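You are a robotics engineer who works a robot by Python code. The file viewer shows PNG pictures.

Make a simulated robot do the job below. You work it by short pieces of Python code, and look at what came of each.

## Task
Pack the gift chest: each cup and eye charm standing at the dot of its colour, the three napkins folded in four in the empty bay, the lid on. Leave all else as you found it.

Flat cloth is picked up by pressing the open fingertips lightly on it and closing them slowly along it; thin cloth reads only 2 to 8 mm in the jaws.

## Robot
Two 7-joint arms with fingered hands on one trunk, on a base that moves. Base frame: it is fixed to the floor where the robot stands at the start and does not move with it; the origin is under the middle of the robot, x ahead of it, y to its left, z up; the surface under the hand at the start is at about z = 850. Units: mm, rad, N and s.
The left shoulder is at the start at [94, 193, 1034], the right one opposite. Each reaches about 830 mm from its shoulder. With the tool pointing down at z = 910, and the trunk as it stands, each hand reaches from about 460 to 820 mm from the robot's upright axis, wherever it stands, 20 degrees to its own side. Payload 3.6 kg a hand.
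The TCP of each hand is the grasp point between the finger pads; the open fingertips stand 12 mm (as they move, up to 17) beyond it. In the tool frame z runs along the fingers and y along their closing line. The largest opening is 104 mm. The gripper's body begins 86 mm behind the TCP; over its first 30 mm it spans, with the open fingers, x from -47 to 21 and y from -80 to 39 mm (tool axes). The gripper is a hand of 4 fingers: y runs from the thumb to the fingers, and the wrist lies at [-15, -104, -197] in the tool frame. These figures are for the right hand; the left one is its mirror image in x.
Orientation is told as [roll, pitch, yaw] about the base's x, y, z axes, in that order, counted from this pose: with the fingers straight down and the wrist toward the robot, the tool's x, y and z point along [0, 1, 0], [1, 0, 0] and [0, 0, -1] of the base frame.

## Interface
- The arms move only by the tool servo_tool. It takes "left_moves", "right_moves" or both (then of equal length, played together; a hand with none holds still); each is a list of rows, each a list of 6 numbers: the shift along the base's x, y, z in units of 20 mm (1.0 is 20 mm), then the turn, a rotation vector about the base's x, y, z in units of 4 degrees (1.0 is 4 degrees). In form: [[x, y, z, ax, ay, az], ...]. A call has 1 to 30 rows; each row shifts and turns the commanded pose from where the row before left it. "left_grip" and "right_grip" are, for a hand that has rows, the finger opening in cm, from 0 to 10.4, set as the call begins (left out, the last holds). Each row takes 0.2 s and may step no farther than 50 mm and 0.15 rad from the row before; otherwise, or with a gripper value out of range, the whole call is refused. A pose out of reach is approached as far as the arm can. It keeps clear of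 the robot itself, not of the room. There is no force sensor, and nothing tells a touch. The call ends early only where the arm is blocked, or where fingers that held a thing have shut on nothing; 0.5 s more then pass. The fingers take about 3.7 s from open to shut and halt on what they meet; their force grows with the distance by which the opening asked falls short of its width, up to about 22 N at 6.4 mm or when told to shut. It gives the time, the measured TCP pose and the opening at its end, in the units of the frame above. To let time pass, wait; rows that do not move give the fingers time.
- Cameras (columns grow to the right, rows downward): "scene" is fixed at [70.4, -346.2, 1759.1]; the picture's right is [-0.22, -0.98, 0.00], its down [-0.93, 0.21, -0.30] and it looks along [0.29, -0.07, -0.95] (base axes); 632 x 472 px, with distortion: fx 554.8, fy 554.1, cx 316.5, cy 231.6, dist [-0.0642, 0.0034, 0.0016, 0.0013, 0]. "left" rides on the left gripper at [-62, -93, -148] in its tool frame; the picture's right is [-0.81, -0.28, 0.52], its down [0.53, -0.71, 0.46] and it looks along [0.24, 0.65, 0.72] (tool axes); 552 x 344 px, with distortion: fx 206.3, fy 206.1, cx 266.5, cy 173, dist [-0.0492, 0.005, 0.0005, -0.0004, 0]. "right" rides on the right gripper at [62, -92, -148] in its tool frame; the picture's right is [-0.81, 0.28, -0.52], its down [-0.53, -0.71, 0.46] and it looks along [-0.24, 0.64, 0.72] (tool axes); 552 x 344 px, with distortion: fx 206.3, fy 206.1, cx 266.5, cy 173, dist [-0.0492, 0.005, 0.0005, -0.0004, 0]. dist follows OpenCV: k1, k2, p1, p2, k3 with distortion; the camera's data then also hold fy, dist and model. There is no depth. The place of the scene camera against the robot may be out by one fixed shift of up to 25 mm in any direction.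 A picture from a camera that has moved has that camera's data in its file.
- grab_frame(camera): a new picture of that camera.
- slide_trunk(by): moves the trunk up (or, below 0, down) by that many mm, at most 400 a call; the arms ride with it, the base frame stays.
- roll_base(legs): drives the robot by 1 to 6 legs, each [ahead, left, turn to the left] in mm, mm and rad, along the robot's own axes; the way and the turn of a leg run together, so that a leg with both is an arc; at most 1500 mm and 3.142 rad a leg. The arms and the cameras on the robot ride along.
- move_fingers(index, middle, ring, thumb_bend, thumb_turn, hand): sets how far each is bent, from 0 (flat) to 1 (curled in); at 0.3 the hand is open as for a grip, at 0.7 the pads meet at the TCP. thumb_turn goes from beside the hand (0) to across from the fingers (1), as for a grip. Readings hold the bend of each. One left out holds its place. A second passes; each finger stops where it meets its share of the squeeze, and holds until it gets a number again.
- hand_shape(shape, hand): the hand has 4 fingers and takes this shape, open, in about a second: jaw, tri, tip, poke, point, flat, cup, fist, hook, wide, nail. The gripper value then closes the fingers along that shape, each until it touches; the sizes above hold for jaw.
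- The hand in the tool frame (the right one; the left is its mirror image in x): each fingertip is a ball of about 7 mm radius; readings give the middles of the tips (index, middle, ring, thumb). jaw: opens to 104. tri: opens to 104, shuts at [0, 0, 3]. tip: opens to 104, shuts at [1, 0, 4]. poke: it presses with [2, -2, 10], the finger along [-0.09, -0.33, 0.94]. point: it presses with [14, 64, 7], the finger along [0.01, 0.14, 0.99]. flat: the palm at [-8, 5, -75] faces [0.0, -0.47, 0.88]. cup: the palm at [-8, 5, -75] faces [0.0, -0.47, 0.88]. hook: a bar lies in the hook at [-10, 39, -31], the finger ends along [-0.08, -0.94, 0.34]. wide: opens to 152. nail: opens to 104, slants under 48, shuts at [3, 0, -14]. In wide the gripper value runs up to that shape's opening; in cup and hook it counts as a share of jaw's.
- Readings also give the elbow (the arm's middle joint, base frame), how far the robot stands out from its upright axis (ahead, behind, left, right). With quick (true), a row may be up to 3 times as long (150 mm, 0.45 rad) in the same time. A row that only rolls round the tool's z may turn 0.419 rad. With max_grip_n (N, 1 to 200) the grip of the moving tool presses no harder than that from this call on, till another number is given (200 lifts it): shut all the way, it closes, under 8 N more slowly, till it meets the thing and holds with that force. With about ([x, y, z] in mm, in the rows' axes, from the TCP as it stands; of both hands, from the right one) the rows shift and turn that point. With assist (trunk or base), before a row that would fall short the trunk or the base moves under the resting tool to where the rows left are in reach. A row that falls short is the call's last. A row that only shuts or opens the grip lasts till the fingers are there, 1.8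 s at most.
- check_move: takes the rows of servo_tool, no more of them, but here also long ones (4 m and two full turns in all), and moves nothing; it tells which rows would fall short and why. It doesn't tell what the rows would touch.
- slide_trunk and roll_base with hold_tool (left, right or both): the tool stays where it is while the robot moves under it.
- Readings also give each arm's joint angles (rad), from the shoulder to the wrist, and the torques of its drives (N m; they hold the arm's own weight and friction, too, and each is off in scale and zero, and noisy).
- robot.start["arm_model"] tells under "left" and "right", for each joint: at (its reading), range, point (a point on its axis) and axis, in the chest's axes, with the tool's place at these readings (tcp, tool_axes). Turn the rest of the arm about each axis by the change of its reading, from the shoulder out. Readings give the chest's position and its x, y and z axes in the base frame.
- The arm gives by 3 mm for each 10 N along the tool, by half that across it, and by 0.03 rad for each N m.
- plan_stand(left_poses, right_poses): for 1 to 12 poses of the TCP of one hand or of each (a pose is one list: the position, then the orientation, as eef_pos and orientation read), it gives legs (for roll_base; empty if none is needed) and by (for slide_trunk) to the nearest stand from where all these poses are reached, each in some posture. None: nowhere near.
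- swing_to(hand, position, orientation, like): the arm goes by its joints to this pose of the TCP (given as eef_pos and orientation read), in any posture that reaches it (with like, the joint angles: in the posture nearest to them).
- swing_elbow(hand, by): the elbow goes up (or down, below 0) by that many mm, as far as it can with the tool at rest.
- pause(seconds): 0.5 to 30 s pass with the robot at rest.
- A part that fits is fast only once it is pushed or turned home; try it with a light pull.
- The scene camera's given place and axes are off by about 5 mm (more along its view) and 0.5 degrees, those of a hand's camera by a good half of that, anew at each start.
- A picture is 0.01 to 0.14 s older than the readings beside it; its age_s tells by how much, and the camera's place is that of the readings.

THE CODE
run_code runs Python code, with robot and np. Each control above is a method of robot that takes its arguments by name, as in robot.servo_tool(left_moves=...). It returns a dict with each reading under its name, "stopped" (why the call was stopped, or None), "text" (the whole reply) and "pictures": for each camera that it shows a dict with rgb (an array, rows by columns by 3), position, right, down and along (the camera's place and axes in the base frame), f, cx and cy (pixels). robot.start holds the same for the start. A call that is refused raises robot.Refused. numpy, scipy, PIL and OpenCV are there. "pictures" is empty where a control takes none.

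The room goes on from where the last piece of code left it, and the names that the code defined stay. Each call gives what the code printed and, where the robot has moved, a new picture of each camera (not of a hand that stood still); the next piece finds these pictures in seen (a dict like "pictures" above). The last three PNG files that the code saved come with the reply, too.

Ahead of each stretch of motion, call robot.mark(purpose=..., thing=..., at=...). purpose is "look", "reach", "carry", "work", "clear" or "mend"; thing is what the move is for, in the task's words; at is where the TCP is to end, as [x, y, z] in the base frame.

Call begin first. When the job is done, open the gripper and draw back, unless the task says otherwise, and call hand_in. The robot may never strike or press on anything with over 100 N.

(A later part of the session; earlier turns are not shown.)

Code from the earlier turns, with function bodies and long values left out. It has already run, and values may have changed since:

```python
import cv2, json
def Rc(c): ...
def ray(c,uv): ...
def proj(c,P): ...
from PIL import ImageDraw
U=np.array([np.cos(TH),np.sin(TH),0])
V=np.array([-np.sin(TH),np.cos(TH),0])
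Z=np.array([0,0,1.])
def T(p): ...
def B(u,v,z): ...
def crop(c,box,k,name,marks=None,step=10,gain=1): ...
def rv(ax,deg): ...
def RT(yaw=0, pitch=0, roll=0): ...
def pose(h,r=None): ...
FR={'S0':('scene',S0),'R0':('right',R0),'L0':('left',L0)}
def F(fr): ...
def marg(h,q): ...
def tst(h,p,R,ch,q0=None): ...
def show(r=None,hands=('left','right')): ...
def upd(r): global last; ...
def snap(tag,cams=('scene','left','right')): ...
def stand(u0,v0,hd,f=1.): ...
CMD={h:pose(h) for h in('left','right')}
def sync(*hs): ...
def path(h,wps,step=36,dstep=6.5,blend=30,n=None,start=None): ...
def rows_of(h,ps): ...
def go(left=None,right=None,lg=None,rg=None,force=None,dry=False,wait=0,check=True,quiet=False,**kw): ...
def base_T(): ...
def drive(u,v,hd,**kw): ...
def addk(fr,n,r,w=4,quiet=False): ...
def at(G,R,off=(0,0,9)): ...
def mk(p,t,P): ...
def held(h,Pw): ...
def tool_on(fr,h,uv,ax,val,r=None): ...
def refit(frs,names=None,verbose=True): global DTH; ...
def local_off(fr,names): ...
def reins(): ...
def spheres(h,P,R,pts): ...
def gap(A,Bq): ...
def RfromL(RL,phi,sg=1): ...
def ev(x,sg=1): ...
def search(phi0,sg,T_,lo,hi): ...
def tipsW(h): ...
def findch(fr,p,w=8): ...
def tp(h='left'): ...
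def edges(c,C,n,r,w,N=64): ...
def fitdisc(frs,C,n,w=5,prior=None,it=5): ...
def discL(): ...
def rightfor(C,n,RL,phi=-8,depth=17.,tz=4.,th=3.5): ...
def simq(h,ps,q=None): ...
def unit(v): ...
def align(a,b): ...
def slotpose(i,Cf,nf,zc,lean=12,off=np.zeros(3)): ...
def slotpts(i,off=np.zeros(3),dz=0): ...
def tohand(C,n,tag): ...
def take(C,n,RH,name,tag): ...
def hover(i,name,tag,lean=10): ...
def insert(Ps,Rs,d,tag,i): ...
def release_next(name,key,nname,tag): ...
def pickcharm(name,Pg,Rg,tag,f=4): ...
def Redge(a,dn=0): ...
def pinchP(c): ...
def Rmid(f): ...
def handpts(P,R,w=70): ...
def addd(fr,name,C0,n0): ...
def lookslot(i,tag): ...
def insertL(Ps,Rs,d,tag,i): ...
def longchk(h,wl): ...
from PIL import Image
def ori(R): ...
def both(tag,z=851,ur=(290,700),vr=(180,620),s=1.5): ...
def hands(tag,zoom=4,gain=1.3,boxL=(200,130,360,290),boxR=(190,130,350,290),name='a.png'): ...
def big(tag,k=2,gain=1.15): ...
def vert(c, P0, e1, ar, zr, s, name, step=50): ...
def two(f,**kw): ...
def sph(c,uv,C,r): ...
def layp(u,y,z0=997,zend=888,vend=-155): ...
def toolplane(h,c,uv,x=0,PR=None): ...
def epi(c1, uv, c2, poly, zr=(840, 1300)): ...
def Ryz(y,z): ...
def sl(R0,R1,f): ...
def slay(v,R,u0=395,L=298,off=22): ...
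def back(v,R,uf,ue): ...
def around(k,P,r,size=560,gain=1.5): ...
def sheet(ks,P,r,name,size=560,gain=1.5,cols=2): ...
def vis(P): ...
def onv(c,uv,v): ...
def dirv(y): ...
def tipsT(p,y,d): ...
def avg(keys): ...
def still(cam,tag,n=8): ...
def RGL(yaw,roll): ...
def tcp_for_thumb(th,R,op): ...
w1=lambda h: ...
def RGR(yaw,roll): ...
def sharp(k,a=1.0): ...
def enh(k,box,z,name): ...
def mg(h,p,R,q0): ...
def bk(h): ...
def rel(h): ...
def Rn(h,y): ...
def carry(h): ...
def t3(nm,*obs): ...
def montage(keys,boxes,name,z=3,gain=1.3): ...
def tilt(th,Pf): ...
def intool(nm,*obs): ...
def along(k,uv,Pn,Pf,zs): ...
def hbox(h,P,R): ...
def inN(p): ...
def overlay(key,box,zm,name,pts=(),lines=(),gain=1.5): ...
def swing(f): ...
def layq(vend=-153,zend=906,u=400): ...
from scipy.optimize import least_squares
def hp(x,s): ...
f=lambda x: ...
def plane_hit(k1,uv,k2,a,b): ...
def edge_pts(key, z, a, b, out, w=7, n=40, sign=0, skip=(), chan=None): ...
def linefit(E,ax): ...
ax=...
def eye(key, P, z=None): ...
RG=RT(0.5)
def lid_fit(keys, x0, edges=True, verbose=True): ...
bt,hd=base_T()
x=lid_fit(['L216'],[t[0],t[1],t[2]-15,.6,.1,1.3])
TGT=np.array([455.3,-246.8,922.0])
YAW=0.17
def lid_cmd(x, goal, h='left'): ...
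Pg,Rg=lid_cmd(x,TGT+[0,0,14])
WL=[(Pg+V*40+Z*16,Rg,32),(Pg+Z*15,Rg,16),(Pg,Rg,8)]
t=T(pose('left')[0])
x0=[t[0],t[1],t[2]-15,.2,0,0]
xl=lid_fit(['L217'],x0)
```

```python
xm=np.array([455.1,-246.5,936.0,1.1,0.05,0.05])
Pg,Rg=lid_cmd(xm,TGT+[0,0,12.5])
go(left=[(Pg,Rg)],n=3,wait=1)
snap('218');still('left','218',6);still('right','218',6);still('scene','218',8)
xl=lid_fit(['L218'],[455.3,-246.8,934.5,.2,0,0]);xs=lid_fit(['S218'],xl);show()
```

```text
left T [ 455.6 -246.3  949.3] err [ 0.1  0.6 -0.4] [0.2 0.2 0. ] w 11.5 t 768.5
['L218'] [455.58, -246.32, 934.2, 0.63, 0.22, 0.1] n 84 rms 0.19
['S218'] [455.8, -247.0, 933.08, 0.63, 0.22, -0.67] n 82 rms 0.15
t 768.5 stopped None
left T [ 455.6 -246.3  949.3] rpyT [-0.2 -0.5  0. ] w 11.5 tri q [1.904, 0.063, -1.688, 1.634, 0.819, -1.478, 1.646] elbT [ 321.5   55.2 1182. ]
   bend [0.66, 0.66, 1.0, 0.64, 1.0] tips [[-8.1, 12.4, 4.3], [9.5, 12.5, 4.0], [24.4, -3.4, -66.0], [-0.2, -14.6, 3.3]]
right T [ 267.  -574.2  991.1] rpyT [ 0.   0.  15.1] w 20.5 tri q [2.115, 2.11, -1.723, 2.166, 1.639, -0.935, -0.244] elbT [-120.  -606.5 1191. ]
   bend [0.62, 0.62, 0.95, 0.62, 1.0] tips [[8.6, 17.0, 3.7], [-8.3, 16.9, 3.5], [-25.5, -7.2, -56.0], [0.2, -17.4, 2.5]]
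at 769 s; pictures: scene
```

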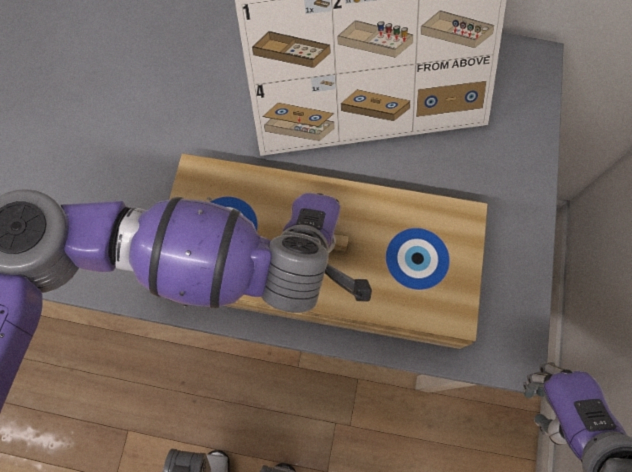

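```python
xm=np.array([455.55,-246.45,934.2,0.63,0.2,0.05])
Pg,Rg=lid_cmd(xm,TGT+[0,0,9.8])
go(left=[(Pg,Rg)],n=3,wait=1)
snap('219');still('left','219',6);still('right','219',6);still('scene','219',8)
xl=lid_fit(['L219'],[455.3,-246.8,932,.2,0,0]);xs=lid_fit(['S219'],xl);show()
crop(FR['R219'][1],(60,0,320,190),4,'a.png',gain=1.3)
```

```text
left T [ 454.9 -246.8  947.2] err [-0.3  0.4 -0.1] [ 0.   0.3 -0.2] w 11.5 t 769.5
['L219'] [454.88, -246.82, 932.1, 0.18, -0.02, -0.06] n 83 rms 0.18
['S219'] [455.08, -247.28, 930.48, 0.11, -0.05, -0.77] n 85 rms 0.18
t 769.5 stopped None
left T [ 454.9 -246.8  947.2] rpyT [-0.7 -0.5 -0.6] w 11.5 tri q [1.897, 0.07, -1.689, 1.642, 0.808, -1.464, 1.648] elbT [ 321.6   57.5 1180. ]
   bend [0.66, 0.66, 1.0, 0.64, 1.0] tips [[-8.1, 12.4, 4.3], [9.5, 12.5, 4.0], [24.4, -3.4, -66.0], [-0.2, -14.6, 3.3]]
right T [ 267.  -574.   991.2] rpyT [ 0.   0.  15.1] w 20.5 tri q [2.115, 2.11, -1.723, 2.166, 1.639, -0.935, -0.244] elbT [-120.  -606.5 1191. ]
   bend [0.62, 0.62, 0.95, 0.62, 1.0] tips [[8.6, 17.0, 3.7], [-8.3, 16.9, 3.5], [-25.5, -7.2, -56.0], [0.2, -17.4, 2.5]]
at 770 s; pictures: scene, a.png
```

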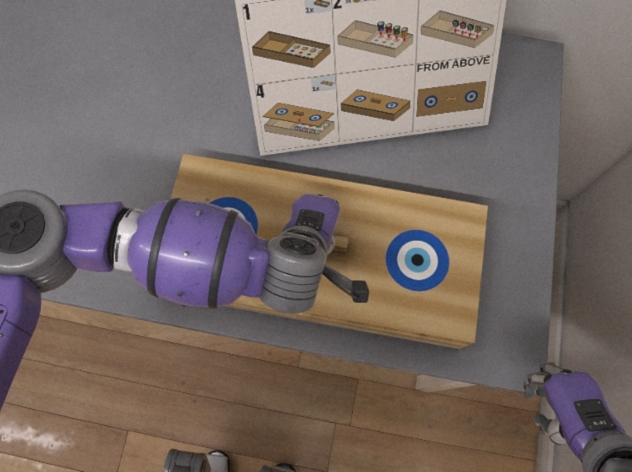

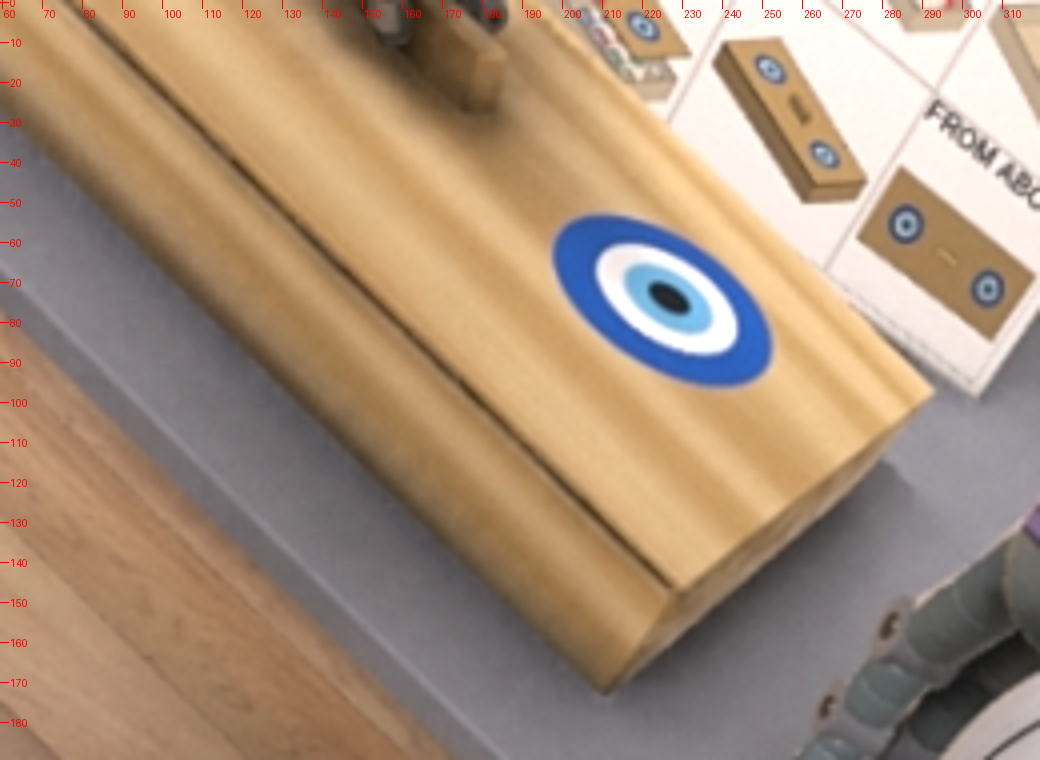

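```python
P,R=CMD['left']
go(left=[(P+U*0.3-Z*10.3,R,2.6)],wait=1)
snap('220');still('left','220',6);still('right','220',6);still('scene','220',8)
xl=lid_fit(['L220'],[455.2,-246.8,922.5,.2,0,0]);xs=lid_fit(['S220'],xl);show()
crop(FR['R220'][1],(60,0,320,190),4,'a.png',gain=1.3)
```

```text
left T [ 455.4 -247.4  941.1] err [-0.1 -0.2  4.1] [-0.2  0.2 -0. ] w 11.7 t 771.0
['L220'] [455.44, -247.4, 926.58, 0.28, 0.17, -0.02] n 84 rms 0.18
['S220'] [455.42, -247.58, 925.43, 0.22, 0.06, -0.77] n 87 rms 0.18
t 771.0 stopped None
left T [ 455.4 -247.4  941.1] rpyT [-0.8 -0.7 -0.5] w 11.7 tri q [1.883, 0.066, -1.695, 1.632, 0.792, -1.457, 1.648] elbT [ 320.7   57.1 1175. ]
   bend [0.66, 0.66, 1.0, 0.64, 1.0] tips [[-8.1, 12.4, 4.3], [9.5, 12.5, 4.0], [24.4, -3.4, -66.0], [-0.2, -14.6, 3.3]]
right T [ 266.3 -573.9  991.3] rpyT [-0.  -0.1 15.1] w 20.5 tri q [2.115, 2.108, -1.724, 2.164, 1.639, -0.935, -0.244] elbT [-120.  -606.5 1192. ]
   bend [0.62, 0.62, 0.95, 0.62, 1.0] tips [[8.6, 17.0, 3.7], [-8.3, 16.9, 3.5], [-25.5, -7.2, -56.0], [0.2, -17.4, 2.5]]
at 771 s; pictures: scene, left, a.png
```

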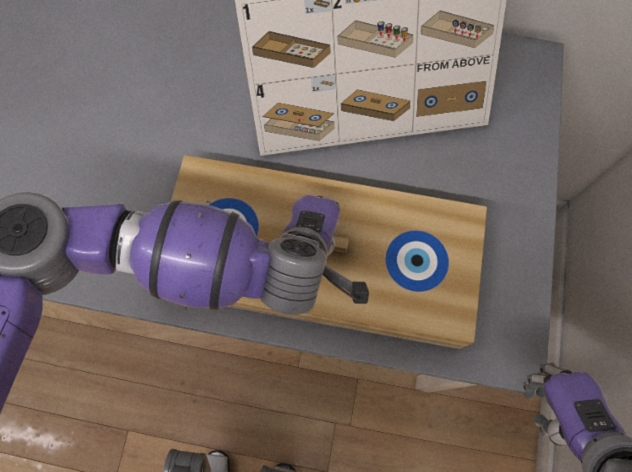

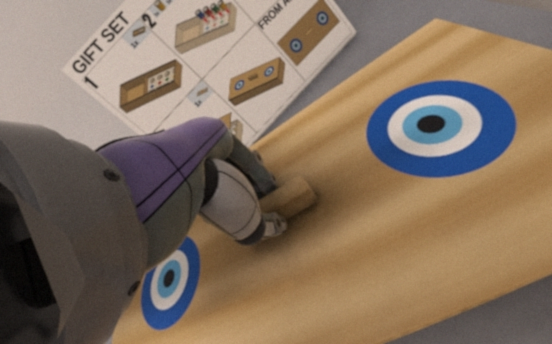

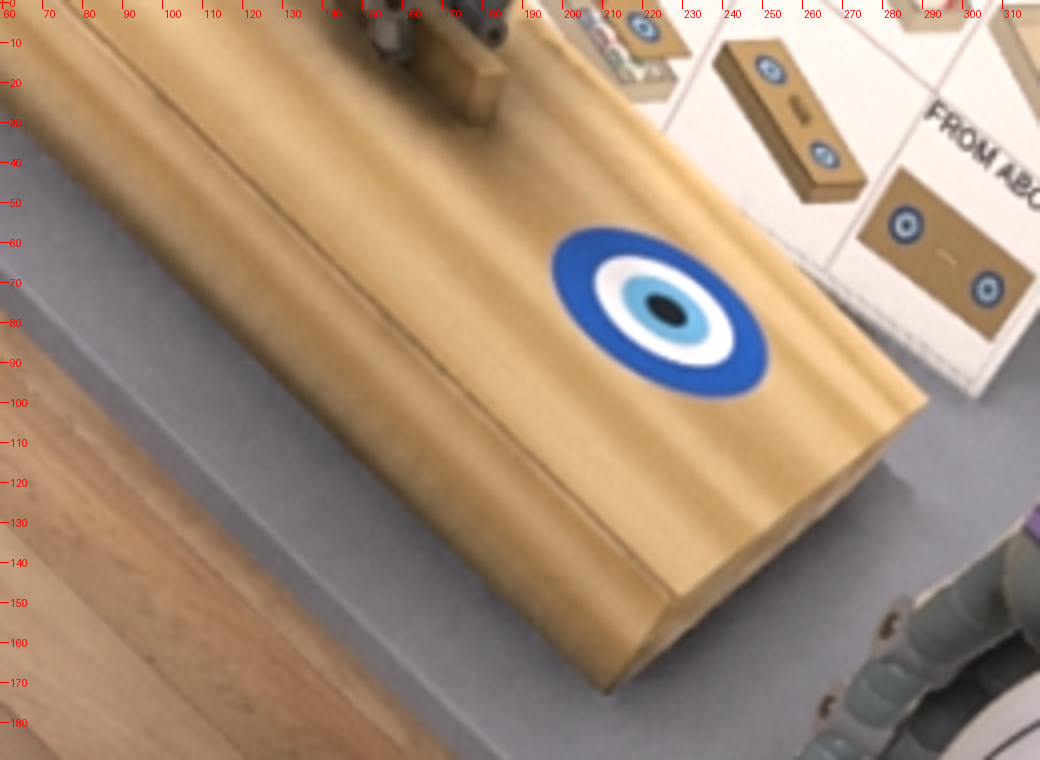

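```python
import matplotlib;matplotlib.use('Agg')
import matplotlib.pyplot as plt
def prof(key,u0,vs,zs):
    c=F(key);im=c['rgb'].astype('f4').mean(2);out=np.zeros(len(zs))
    for v in vs:
        uv=np.array([proj(c,B(u0-(v+247)*np.radians(.17),v,z)) for z in zs],'f4');out+=cv2.remap(im,uv[None,:,0],uv[None,:,1],cv2.INTER_CUBIC)[0]
    return out/len(vs)
zs=np.arange(840,950,.25)
fig,ax=plt.subplots(2,1,figsize=(12,9))
for a,vs in zip(ax,(np.linspace(-480,-400,60),np.linspace(-330,-250,60))):
    for k in ('R216','R217','R219','R220'): a.plot(zs,prof(k,345.9,vs,zs),label=k)
    a.legend();a.grid();a.set_xticks(np.arange(840,951,5))
plt.savefig('a.png');plt.close()
sheet(['R216','R219','R220'],B(346,-497,915),22,'b.png',size=420,gain=1.4,cols=3)
sheet(['R216','R219','R220'],B(565,-497,915),22,'c.png',size=420,gain=1.3,cols=3)
```

```text
Traceback (most recent call last):
  File "code337", line 1, in <module>
    import matplotlib;matplotlib.use('Agg')
    ^^^^^^^^^^^^^^^^^
ModuleNotFoundError: No module named 'matplotlib'
at 771 s; pictures: none, as the robot has not moved
```

```python
def prof(key,u0,vs,zs):
    c=F(key);im=c['rgb'].astype('f4').mean(2);out=np.zeros(len(zs))
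    for v in vs:
        uv=np.array([proj(c,B(u0-(v+247)*np.radians(.17),v,z)) for z in zs],'f4');out+=cv2.remap(im,uv[None,:,0],uv[None,:,1],cv2.INTER_CUBIC)[0]
    return out/len(vs)
def plot(xs,sets,name,step=5):
    Wd=1200;Hh=420;I=Image.new('RGB',(Wd,Hh*len(sets)),'white');D=ImageDraw.Draw(I);X=lambda x:(x-xs[0])/(xs[-1]-xs[0])*Wd
    for j,S_ in enumerate(sets):
        for x in np.arange(xs[0],xs[-1],step): D.line([(X(x),j*Hh),(X(x),j*Hh+Hh)],fill=(215,215,215));D.text((X(x)+2,j*Hh+Hh-14),str(int(x)),fill='black')
        for i,(k,y) in enumerate(S_.items()):
            col=('red','green','blue','black','orange')[i];D.line([(X(a),j*Hh+Hh-20-b*2) for a,b in zip(xs,y)],fill=col,width=2);D.text((10+70*i,j*Hh+5),k,fill=col)
    I.save(name)
zs=np.arange(840,950,.25)
plot(zs,[{k:prof(k,345.9,vs,zs) for k in ('R216','R217','R219','R220')} for vs in (np.linspace(-480,-400,40),np.linspace(-330,-250,40))],'a.png')
sheet(['R216','R219','R220'],B(346,-497,915),22,'b.png',size=420,gain=1.4,cols=3)
sheet(['R216','R219','R220'],B(565,-497,915),22,'c.png',size=420,gain=1.3,cols=3)
```

```text
at 771 s; pictures: a.png, b.png, c.png
```

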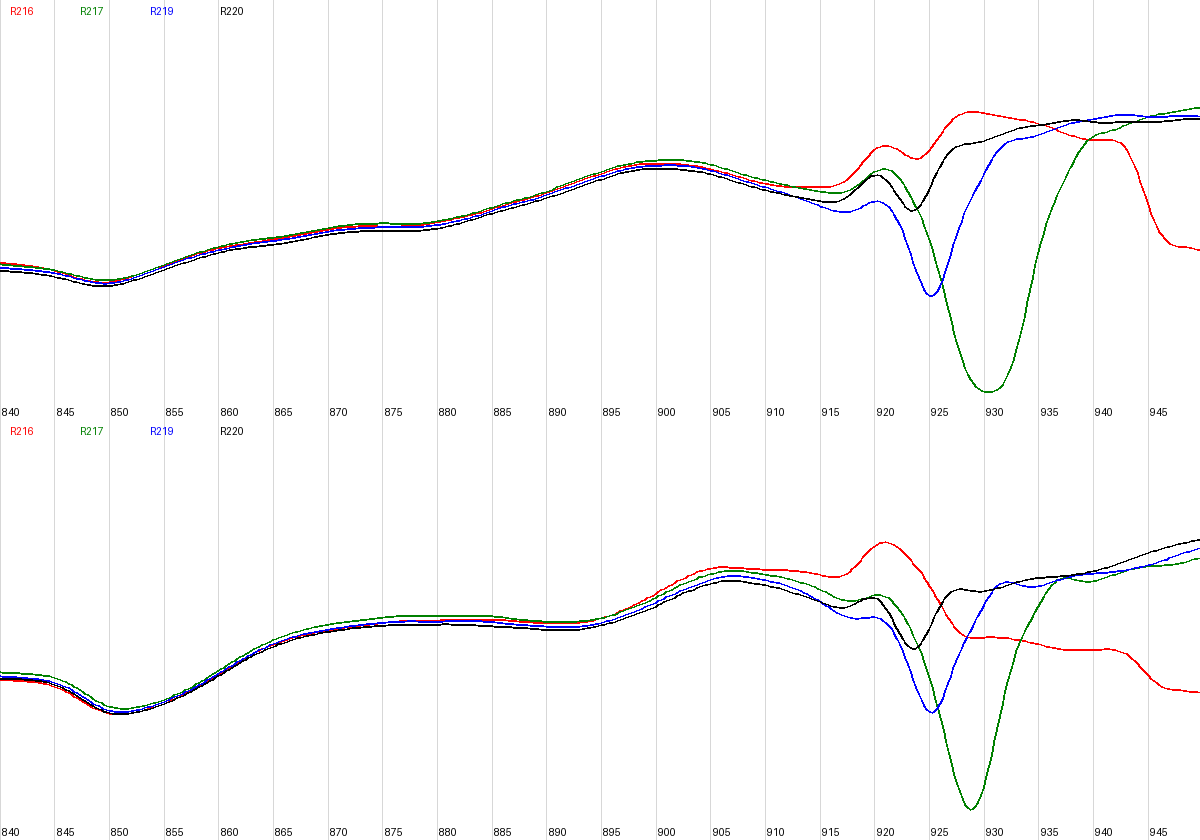

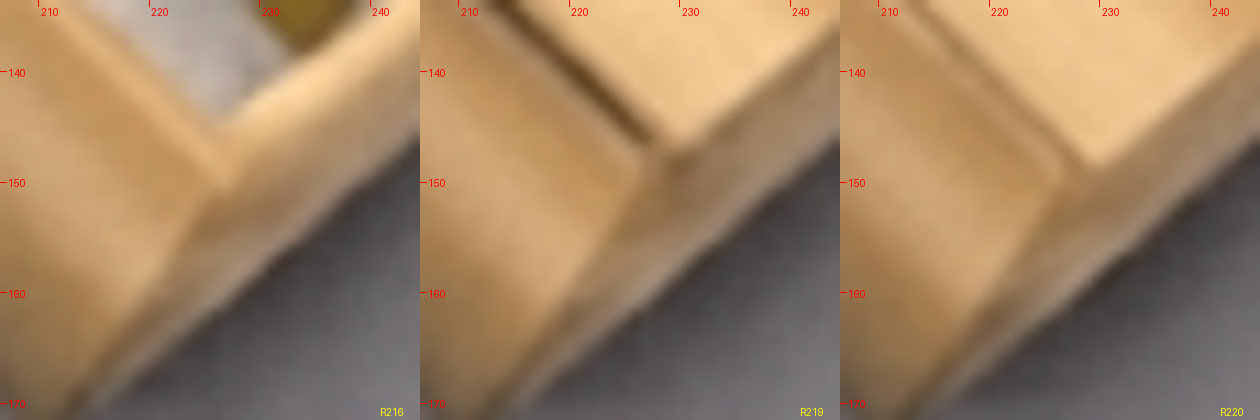

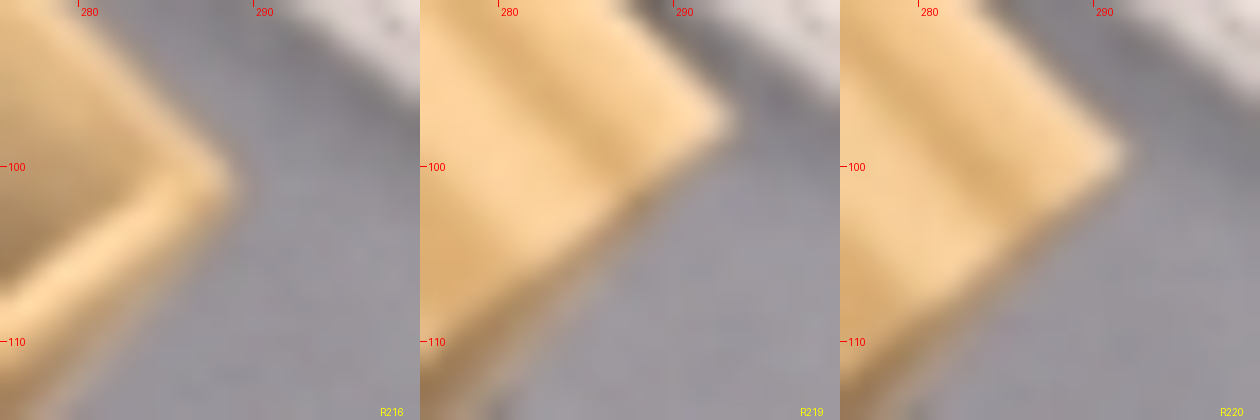

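```python
def rim_obs(keys,x):
    obs=[]
    for key in keys:
        c=F(key);im=c['rgb'].astype('f4');H,W_=im.shape[:2];C=T(np.array(c['position']))
        Rz=rv(Z,x[3]);P=lambda a,b:B(*x[:3])+Rz@(a*U+b*V)
        S=[((0,b),(s,0),x[4],4) for b in np.linspace(-235,235,36) for s in(-1,1)]+[((a,0),(0,s),x[5],5) for a in np.linspace(-95,95,16) for s in(-1,1)]
        for o,n,r,ix in S:
            o=np.array(o);n=np.array(n,float)
            if (C[:2]-x[:2])@n>r-25: continue   # the outer face would be seen
            p0=P(*(o+n*r));q=(p0-np.array(c['position']))@Rc(c)
            if q[2]<30 or np.hypot(q[0],q[1])/q[2]>1.5: continue
            e=np.array(proj(c,p0));t=np.array(proj(c,P(*(o+n*r+np.array([-n[1],n[0]])*3))))-e;t/=np.linalg.norm(t);m_=np.array([-t[1],t[0]])
            if (np.array(proj(c,P(*(o+n*(r+3)))))-e)@m_<0: m_=-m_
            ss=np.arange(-5,5.01,.2);uv=(e+ss[:,None]*m_).astype('f4')
            if uv.min()<3 or uv[:,0].max()>W_-4 or uv[:,1].max()>H-4: continue
            val=sum(cv2.remap(im,(uv[None,:,0]+k*t[0]).astype('f4'),(uv[None,:,1]+k*t[1]).astype('f4'),cv2.INTER_CUBIC)[0] for k in(-1,0,1))/3
            a_,b_=val[:10].mean(0),val[-8:].mean(0)
            if not(a_[0]>1.45*a_[2] and b_[0]<1.15*b_[2] and b_[2]<1.2*b_[1]): continue
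            d=-np.gradient(val[:,0]-val[:,2]);i=np.argmax(d);m=(d>.4*d[i])&(abs(np.arange(len(ss))-i)<12)
            obs.append((key,np.array(c['position']),ray(c,e+m_*(ss[m]@d[m]/d[m].sum())),n,ix,np.linalg.norm(q)/c['f'] if np.isscalar(c['f']) else 1))
    return obs
def rim_res(x,obs):
    Rz=rv(Z,x[3]);C0=B(*x[:3]);out=[]
    for key,C,d,n,ix,sc in obs:
        p=C+d*(C0[2]-C[2])/d[2];q=Rz.T@(p-C0);out.append((np.array([q@U,q@V])@n-x[ix])*min(1,abs(d[2]))/sc)
    return np.array(out)
keys=['S211','R216','R214','R211','R207','R210','R204','L204','L201','L200','L194','L190','L195','R201','R195','L196','L191']
x=np.array([455.3,-246.8,918.5,.17,109.5,250.])
for it in range(3):
    obs=rim_obs(keys,x);r=least_squares(rim_res,x,args=(obs,),loss='soft_l1',f_scale=.3);x=r.x
print(x.round(2),len(obs),r.fun.std().round(2));CHX=x.copy()
for k in keys:
    o=[]
    for n in ((1,0),(-1,0),(0,1),(0,-1)):
        m=[i for i,ob in enumerate(obs) if ob[0]==k and tuple(ob[3])==n]
        if len(m)>2: o.append((n,len(m),round(float(np.median(r.fun[m])),2)))
    print(k,o)
```

```text
[ 453.4 -246.5  921.5    0.2  109.2  249.6] 398 0.25
S211 [((1, 0), 36, 0.08), ((0, 1), 16, -0.28), ((0, -1), 16, 0.06)]
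R216 [((1, 0), 15, 0.07)]
R214 [((1, 0), 25, -0.06), ((0, -1), 6, -0.23)]
R211 [((1, 0), 19, -0.01)]
R207 [((1, 0), 5, -0.56), ((-1, 0), 7, 0.13), ((0, 1), 14, -0.07)]
R210 [((1, 0), 7, -0.41), ((0, 1), 15, -0.01)]
R204 [((0, 1), 9, 0.26)]
L204 [((1, 0), 11, 0.07), ((-1, 0), 11, -0.09)]
L201 [((1, 0), 26, 0.03), ((-1, 0), 22, -0.05)]
L200 [((1, 0), 30, 0.04), ((-1, 0), 26, -0.03)]
L194 [((1, 0), 9, -0.04)]
L190 [((1, 0), 9, -0.06)]
L195 [((1, 0), 20, -0.01)]
R201 [((1, 0), 4, 0.74), ((0, 1), 16, 0.25)]
R195 []
L196 [((1, 0), 9, 0.15), ((-1, 0), 4, -1.34)]
L191 [((1, 0), 7, 0.07)]
at 771 s; pictures: none, as the robot has not moved
```

```python
P,R=CMD['left']
mk('work','lid',P-U*2+V*.9)
go(left=[(P+Z*5.5,R,3),(P+Z*6.2-U*2.0+V*0.8,R,1.2)],blend=0,wait=1)
snap('221');still('left','221',6);still('right','221',6);still('scene','221',8)
xl=lid_fit(['L221'],[453.8,-246.8,927.5,.2,0,0]);xs=lid_fit(['S221'],xl);show()
plot(zs,[{k:prof(k,344.2,vs,zs) for k in ('R216','R220','R221')} for vs in (np.linspace(-480,-400,40),np.linspace(-330,-250,40))],'a.png')
```

```text
left T [ 453.4 -246.7  943.5] err [-0.1 -0.3  0.3] [ 0.   0.3 -0.2] w 11.5 t 772.3
['L221'] [453.39, -246.8, 928.47, 0.14, -0.07, -0.17] n 85 rms 0.2
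['S221'] [453.37, -247.19, 927.22, 0.06, -0.18, -0.87] n 85 rms 0.17
t 772.3 stopped None
left T [ 453.4 -246.7  943.5] rpyT [-0.7 -0.5 -0.6] w 11.5 tri q [1.887, 0.072, -1.689, 1.646, 0.798, -1.468, 1.649] elbT [ 320.3   58.  1177. ]
   bend [0.66, 0.66, 1.0, 0.64, 1.0] tips [[-8.1, 12.4, 4.3], [9.5, 12.5, 4.0], [24.4, -3.4, -66.0], [-0.2, -14.6, 3.3]]
right T [ 267.1 -574.1  991.2] rpyT [-0.  -0.1 15.1] w 20.5 tri q [2.115, 2.11, -1.723, 2.166, 1.639, -0.935, -0.244] elbT [-120.  -606.5 1191. ]
   bend [0.62, 0.62, 0.95, 0.62, 1.0] tips [[8.6, 17.0, 3.7], [-8.3, 16.9, 3.5], [-25.5, -7.2, -56.0], [0.2, -17.4, 2.5]]
at 772 s; pictures: scene, a.png
```

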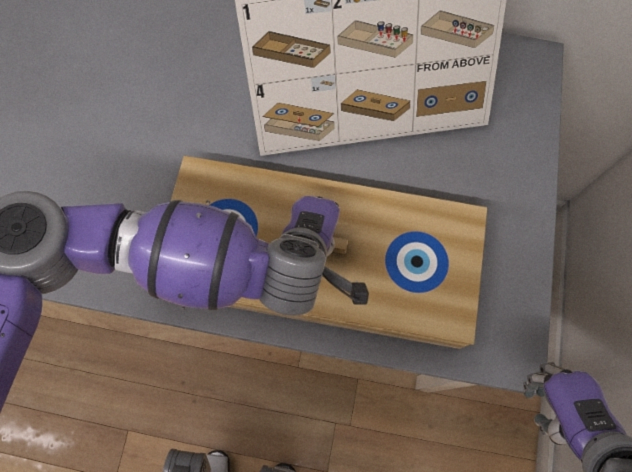

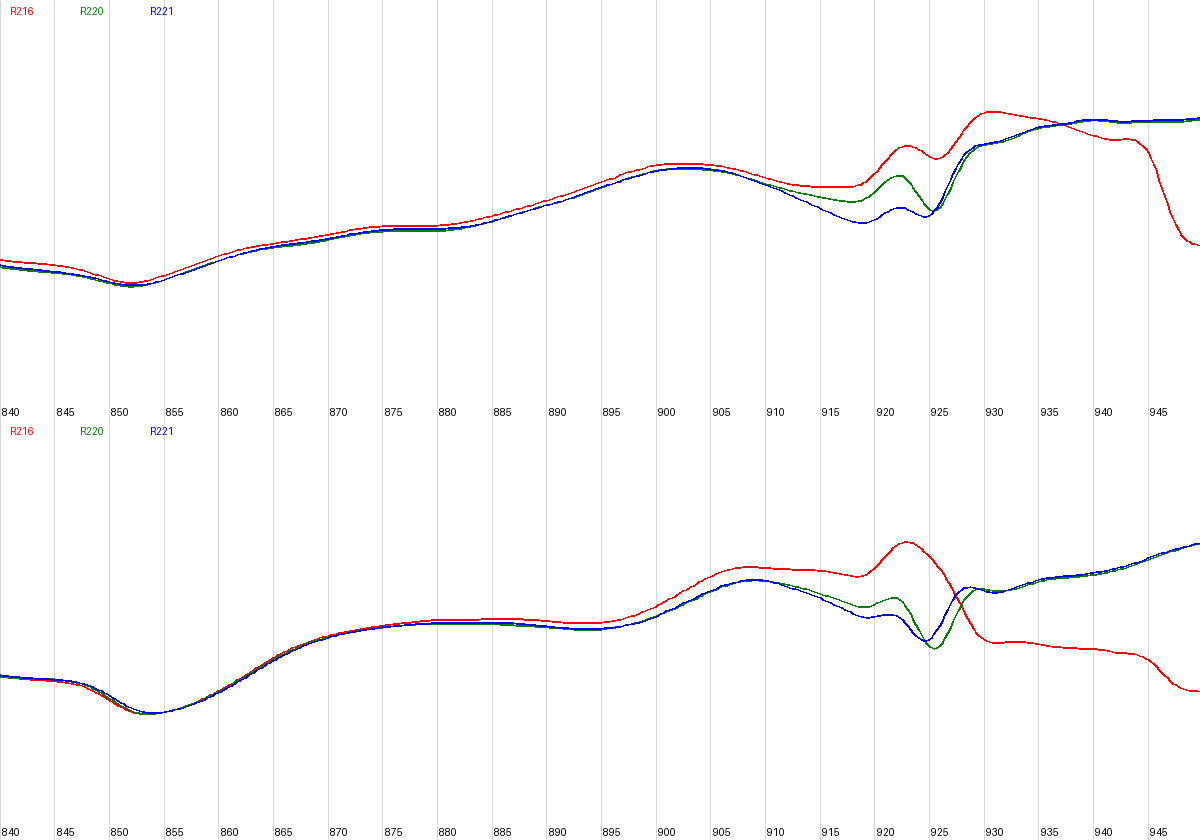

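```python
P,R=CMD['left']
mk('work','lid',P-Z*2)
go(left=[(P-Z*8.5+V*0.3,R,2.8)],wait=2)
snap('222');still('left','222',6);still('right','222',6);still('scene','222',8)
xl=lid_fit(['L222'],[453.4,-246.8,926.3,.2,0,0]);xs=lid_fit(['S222'],xl);show()
plot(zs,[{k:prof(k,344.2,vs,zs) for k in ('R216','R220','R221','R222')} for vs in (np.linspace(-480,-400,40),np.linspace(-330,-250,40))],'a.png')
crop(FR['R222'][1],(60,0,320,190),4,'b.png',gain=1.3)
```

```text
left T [ 453.6 -246.2  940.8] err [ 0.1 -0.1  6.1] [-0.1 -0.1  0.1] w 12.0 t 773.8
['L222'] [453.66, -245.92, 926.63, 0.18, 0.27, 0.01] n 84 rms 0.18
['S222'] [453.81, -246.28, 925.33, 0.08, 0.05, -0.82] n 90 rms 0.18
t 773.8 stopped None
left T [ 453.6 -246.2  940.8] rpyT [-0.6 -1.  -0.4] w 12.0 tri q [1.88, 0.07, -1.693, 1.644, 0.784, -1.47, 1.655] elbT [ 320.7   57.1 1174. ]
   bend [0.66, 0.66, 1.0, 0.64, 1.0] tips [[-8.1, 12.4, 4.3], [9.5, 12.5, 4.0], [24.4, -3.4, -66.0], [2.2, -15.0, 2.8]]
right T [ 266.4 -574.1  991.1] rpyT [-0.  -0.1 15.1] w 20.5 tri q [2.115, 2.108, -1.724, 2.164, 1.639, -0.935, -0.244] elbT [-120.  -606.5 1192. ]
   bend [0.62, 0.62, 0.95, 0.62, 1.0] tips [[8.6, 17.0, 3.7], [-8.3, 16.9, 3.5], [-25.5, -7.2, -56.0], [0.2, -17.4, 2.5]]
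at 774 s; pictures: scene, a.png, b.png
```

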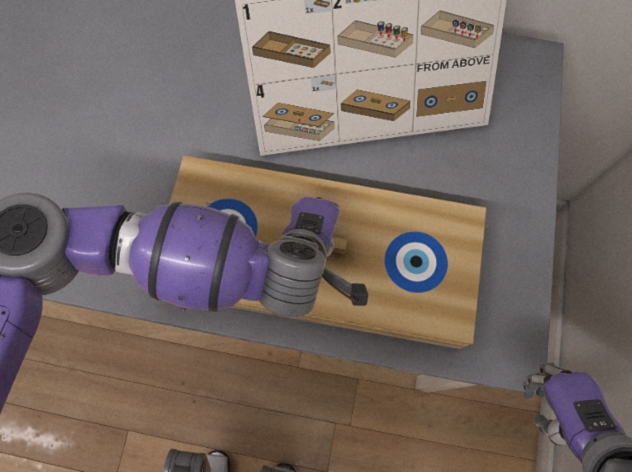

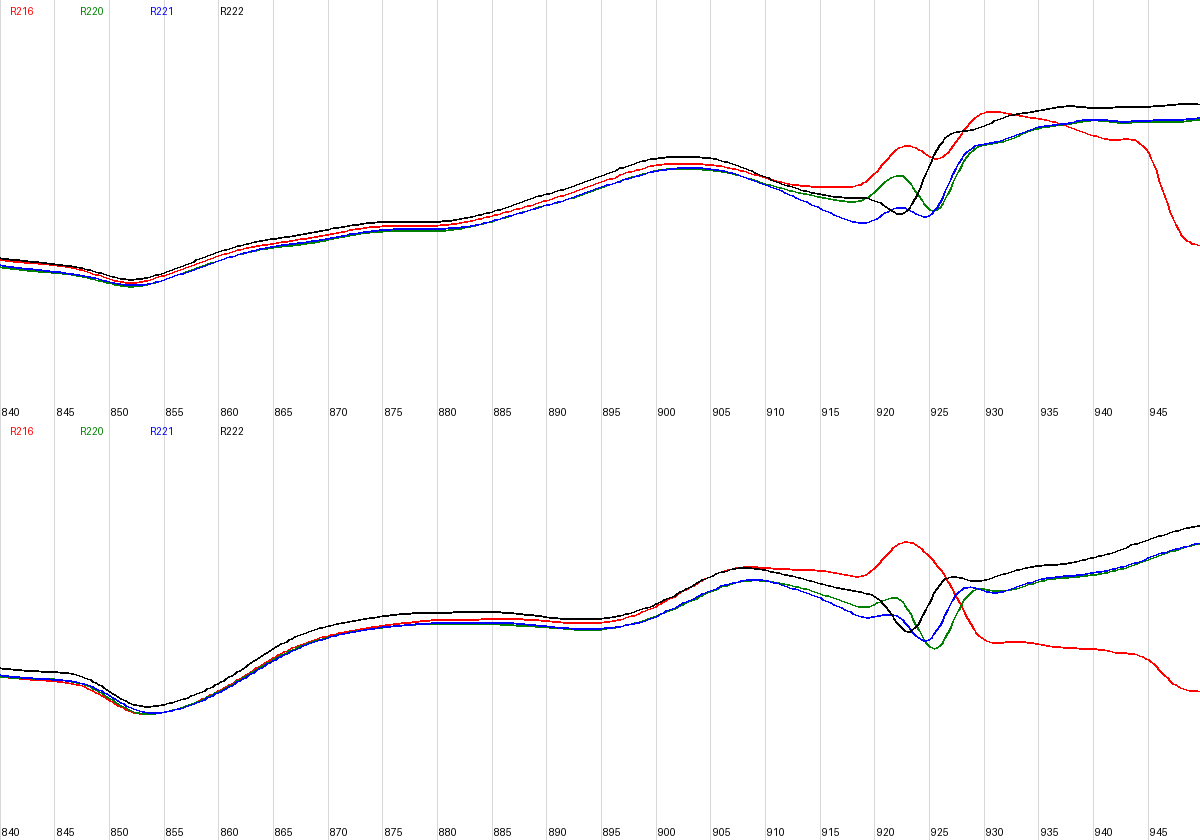

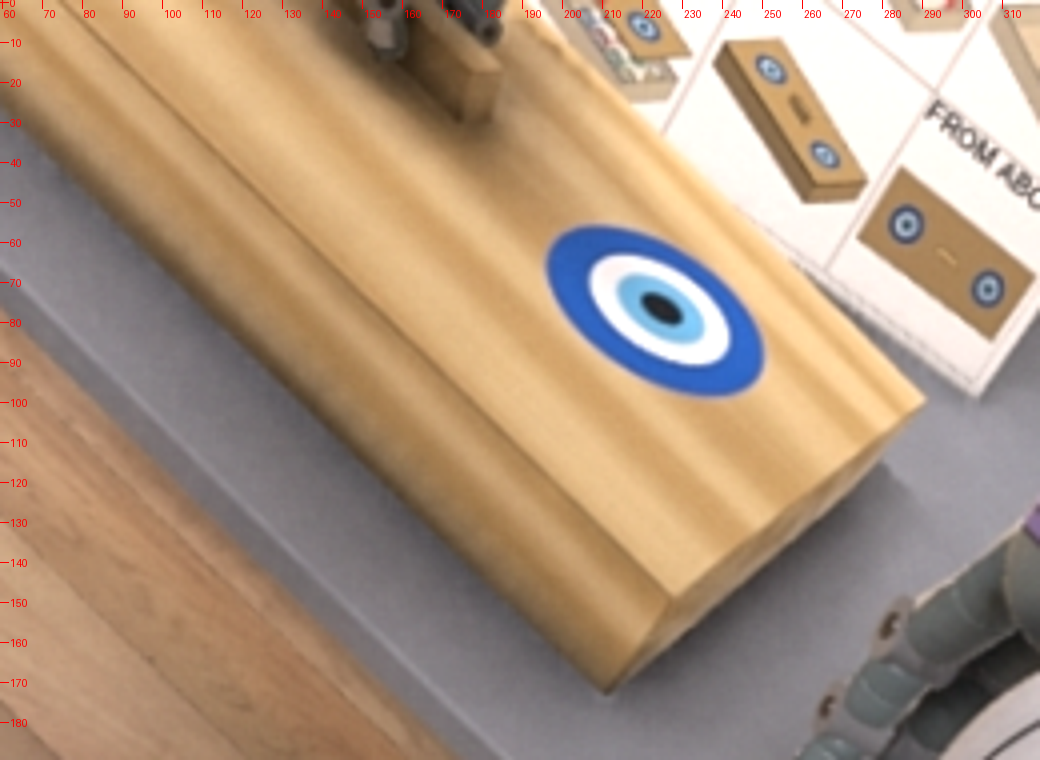

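```python
P,R=CMD['left']
END=B(380,110,1040)
mk('clear','lid',END)
go(left=[(P+Z*5.5,R,3)],lg=45,wait=3)
P,R=CMD['left']
WL=[(P+Z*50,R,16),(B(440,-150,1030),RT(-8)),(END,RT(-25))]
go(left=WL,dry=True,blend=14)
go(left=WL,blend=14)
snap('223');still('left','223',6);still('right','223',6);still('scene','223',10);show()
xs=lid_fit(['S223'],[453.6,-246.2,926,.2,0,0]);xa=lid_fit(['S223','R223','L223'],xs)
plot(zs,[{k:prof(k,344.2,vs,zs) for k in ('R216','R222','R223')} for vs in (np.linspace(-480,-400,40),np.linspace(-330,-250,40))],'c.png')
big('223',gain=1.2)
```

```text
left T [ 453.  -245.9  940.4] err [-0.5  0.2  0.2] [ 0.2  0.1 -0. ] w 45.1 t 776.5
15 rows: every row is in reach
left fingertips at the last pose, as now bent (base frame): [[405.0, -78.0, 1036.0], [418.0, -65.0, 1037.0], [406.0, -28.0, 1095.0], [372.0, -27.0, 1037.0]]
left T [ 379.1  110.5 1040.1] err [-0.9  0.5  0.1] [0.1 0.1 0.1] w 45.1 t 780.0
t 780.0 stopped None
left T [ 379.1  110.5 1040.1] rpyT [ -0.    0.2 -24.9] w 45.1 tri q [1.986, 1.421, -1.475, 2.288, 1.344, -1.061, 0.494] elbT [  82.1  366.8 1216. ]
   bend [0.52, 0.53, 0.95, 0.53, 1.0] tips [[-9.1, 30.1, 3.8], [8.8, 29.4, 2.5], [24.7, -7.6, -55.1], [0.6, -30.3, 2.9]]
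right T [ 266.9 -574.1  991.2] rpyT [-0.  -0.1 15.1] w 20.5 tri q [2.114, 2.108, -1.726, 2.164, 1.637, -0.934, -0.244] elbT [-120.  -606.5 1192. ]
   bend [0.62, 0.62, 0.95, 0.62, 1.0] tips [[8.6, 17.0, 3.7], [-8.3, 16.9, 3.5], [-25.5, -7.2, -56.0], [0.2, -17.4, 2.5]]
['S223'] [455.59, -246.33, 926.28, 0.14, -0.08, -0.34] n 126 rms 0.19
['S223', 'R223', 'L223'] [455.34, -246.28, 927.36, 0.1, -0.12, 0.25] n 228 rms 0.48
at 780 s; pictures: scene, left, c.png, a.png, b.png
```

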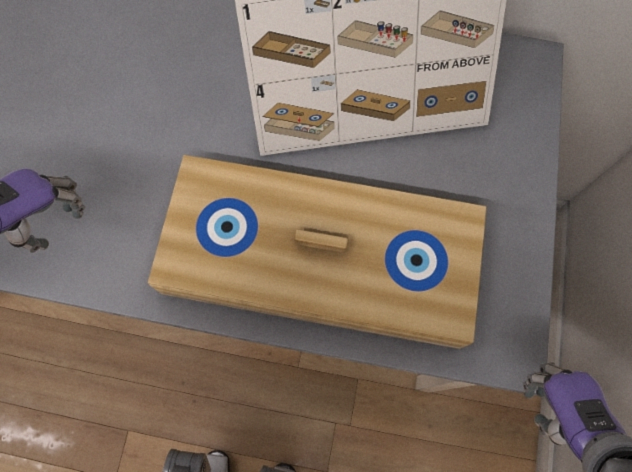

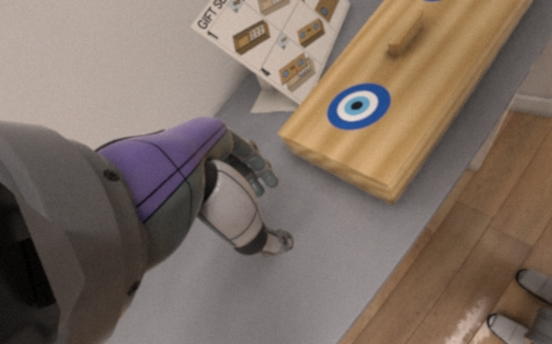

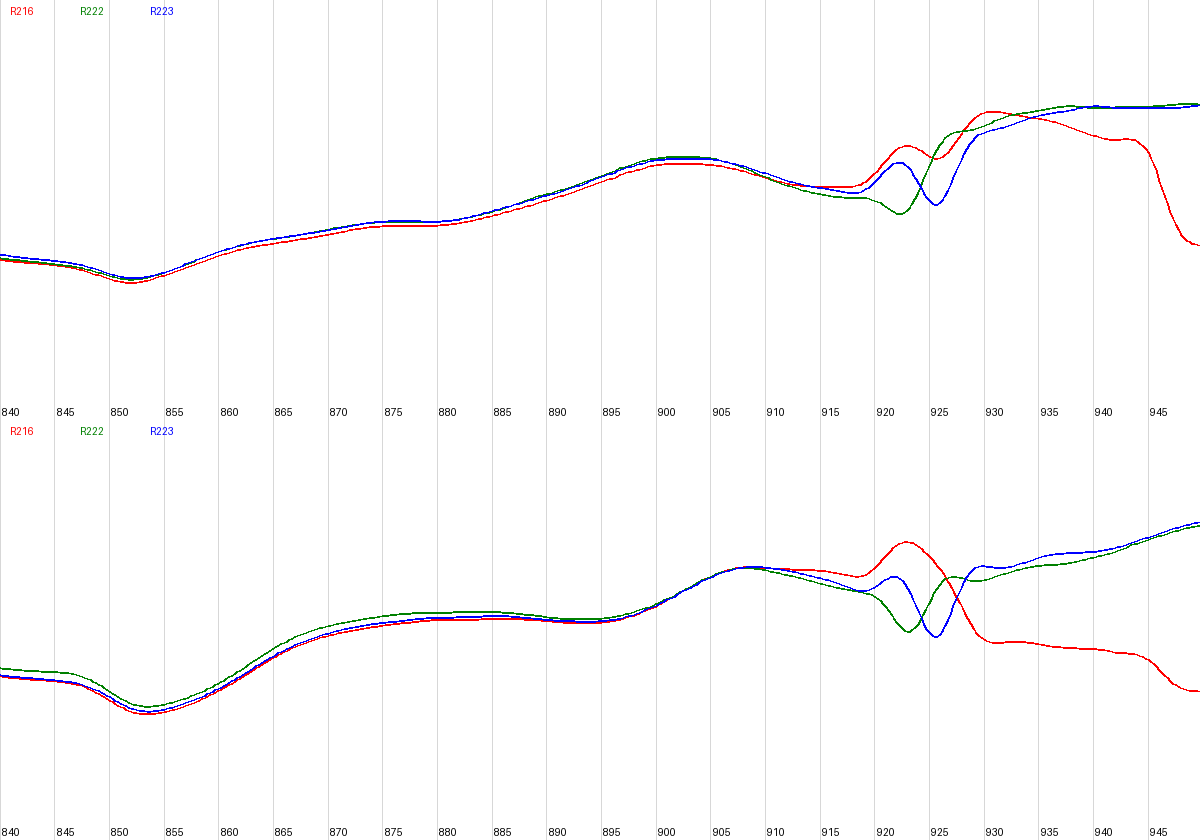

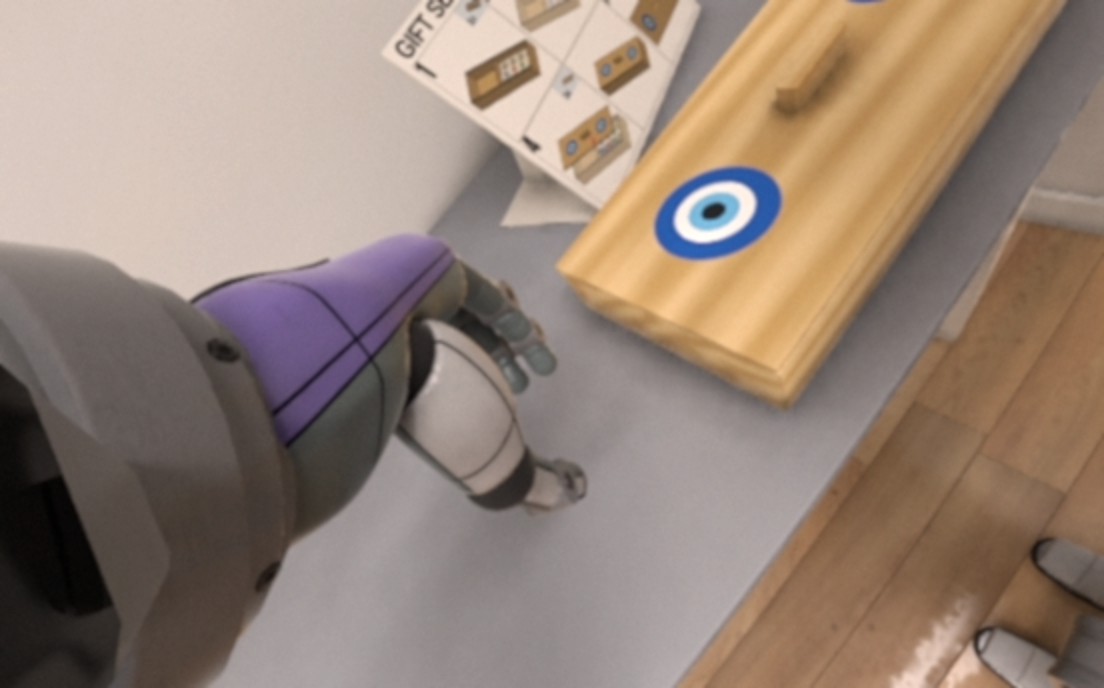

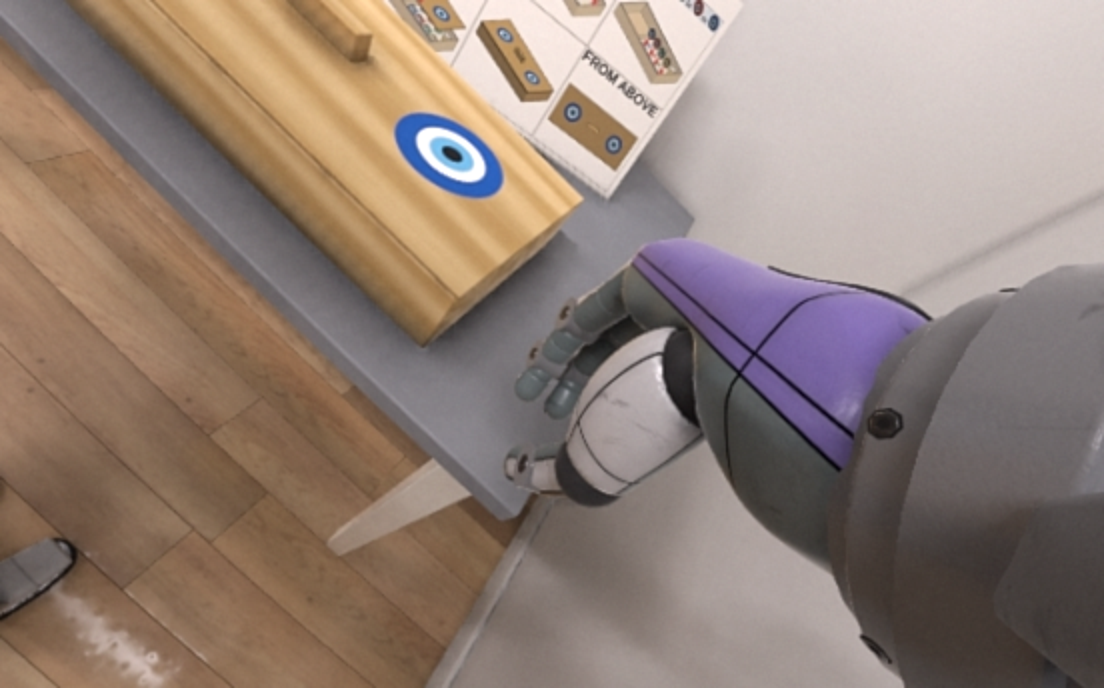

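```python
crop(FR['L223'][1],(265,90,460,215),6,'a.png',gain=1.25)
crop(FR['S223'][1],(135,140,500,360),3,'b.png',gain=1.15)
for k in ('S220','S222','S223'):
    print(k,eye(k,B(455.5,-396.5,926.4))[0].round(1))
print(eye('S223',B(455,-96.5,926.4))[0].round(1),eye('L223',B(455,-96.5,926.4))[0].round(1),eye('R223',B(455.5,-396.5,926.4))[0].round(1),eye('R220',B(455.5,-396.5,926.4))[0].round(1))
```

```text
S220 [ 455.6 -397.5  926.4]
S222 [ 453.6 -396.3  926.4]
S223 [ 455.9 -396.6  926.4]
[455.1 -96.1 926.4] [455.7 -96.8 926.4] [ 457.3 -395.2  926.4] [ 457.4 -395.9  926.4]
at 780 s; pictures: a.png, b.png
```

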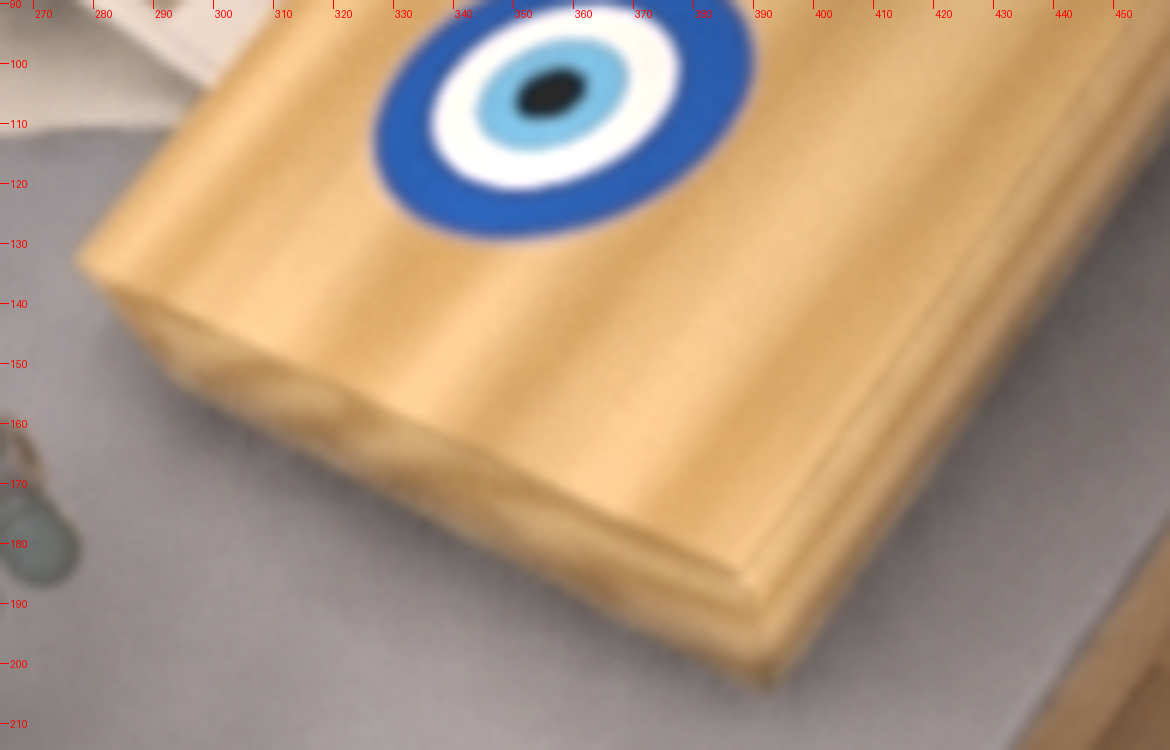

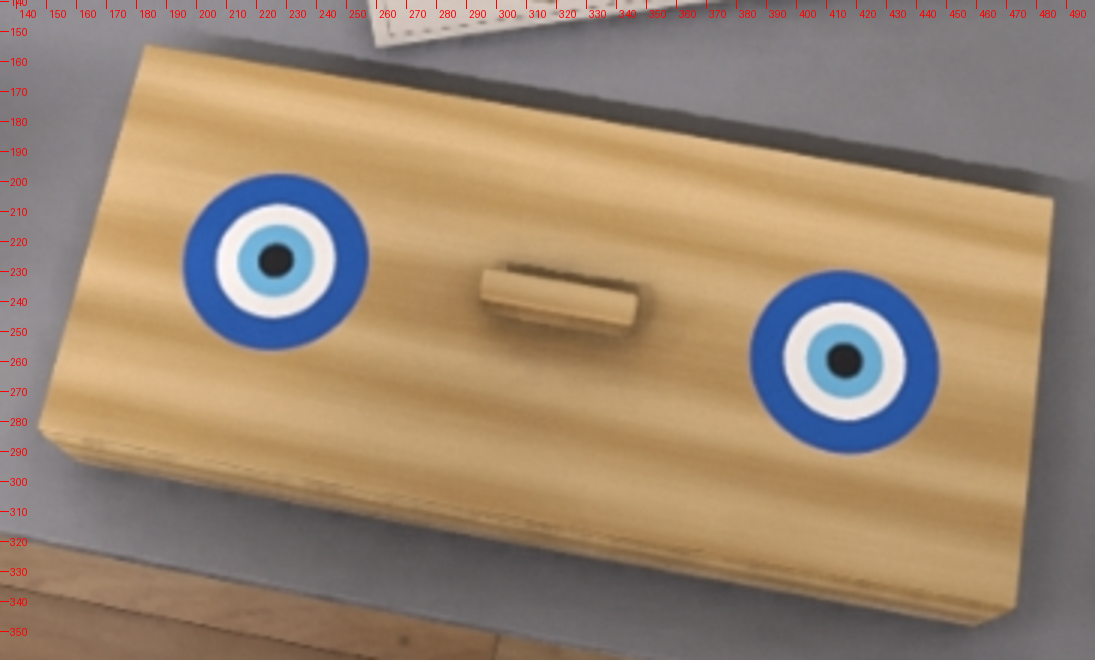

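Request:
hand_in()

```text
Handed in.
```

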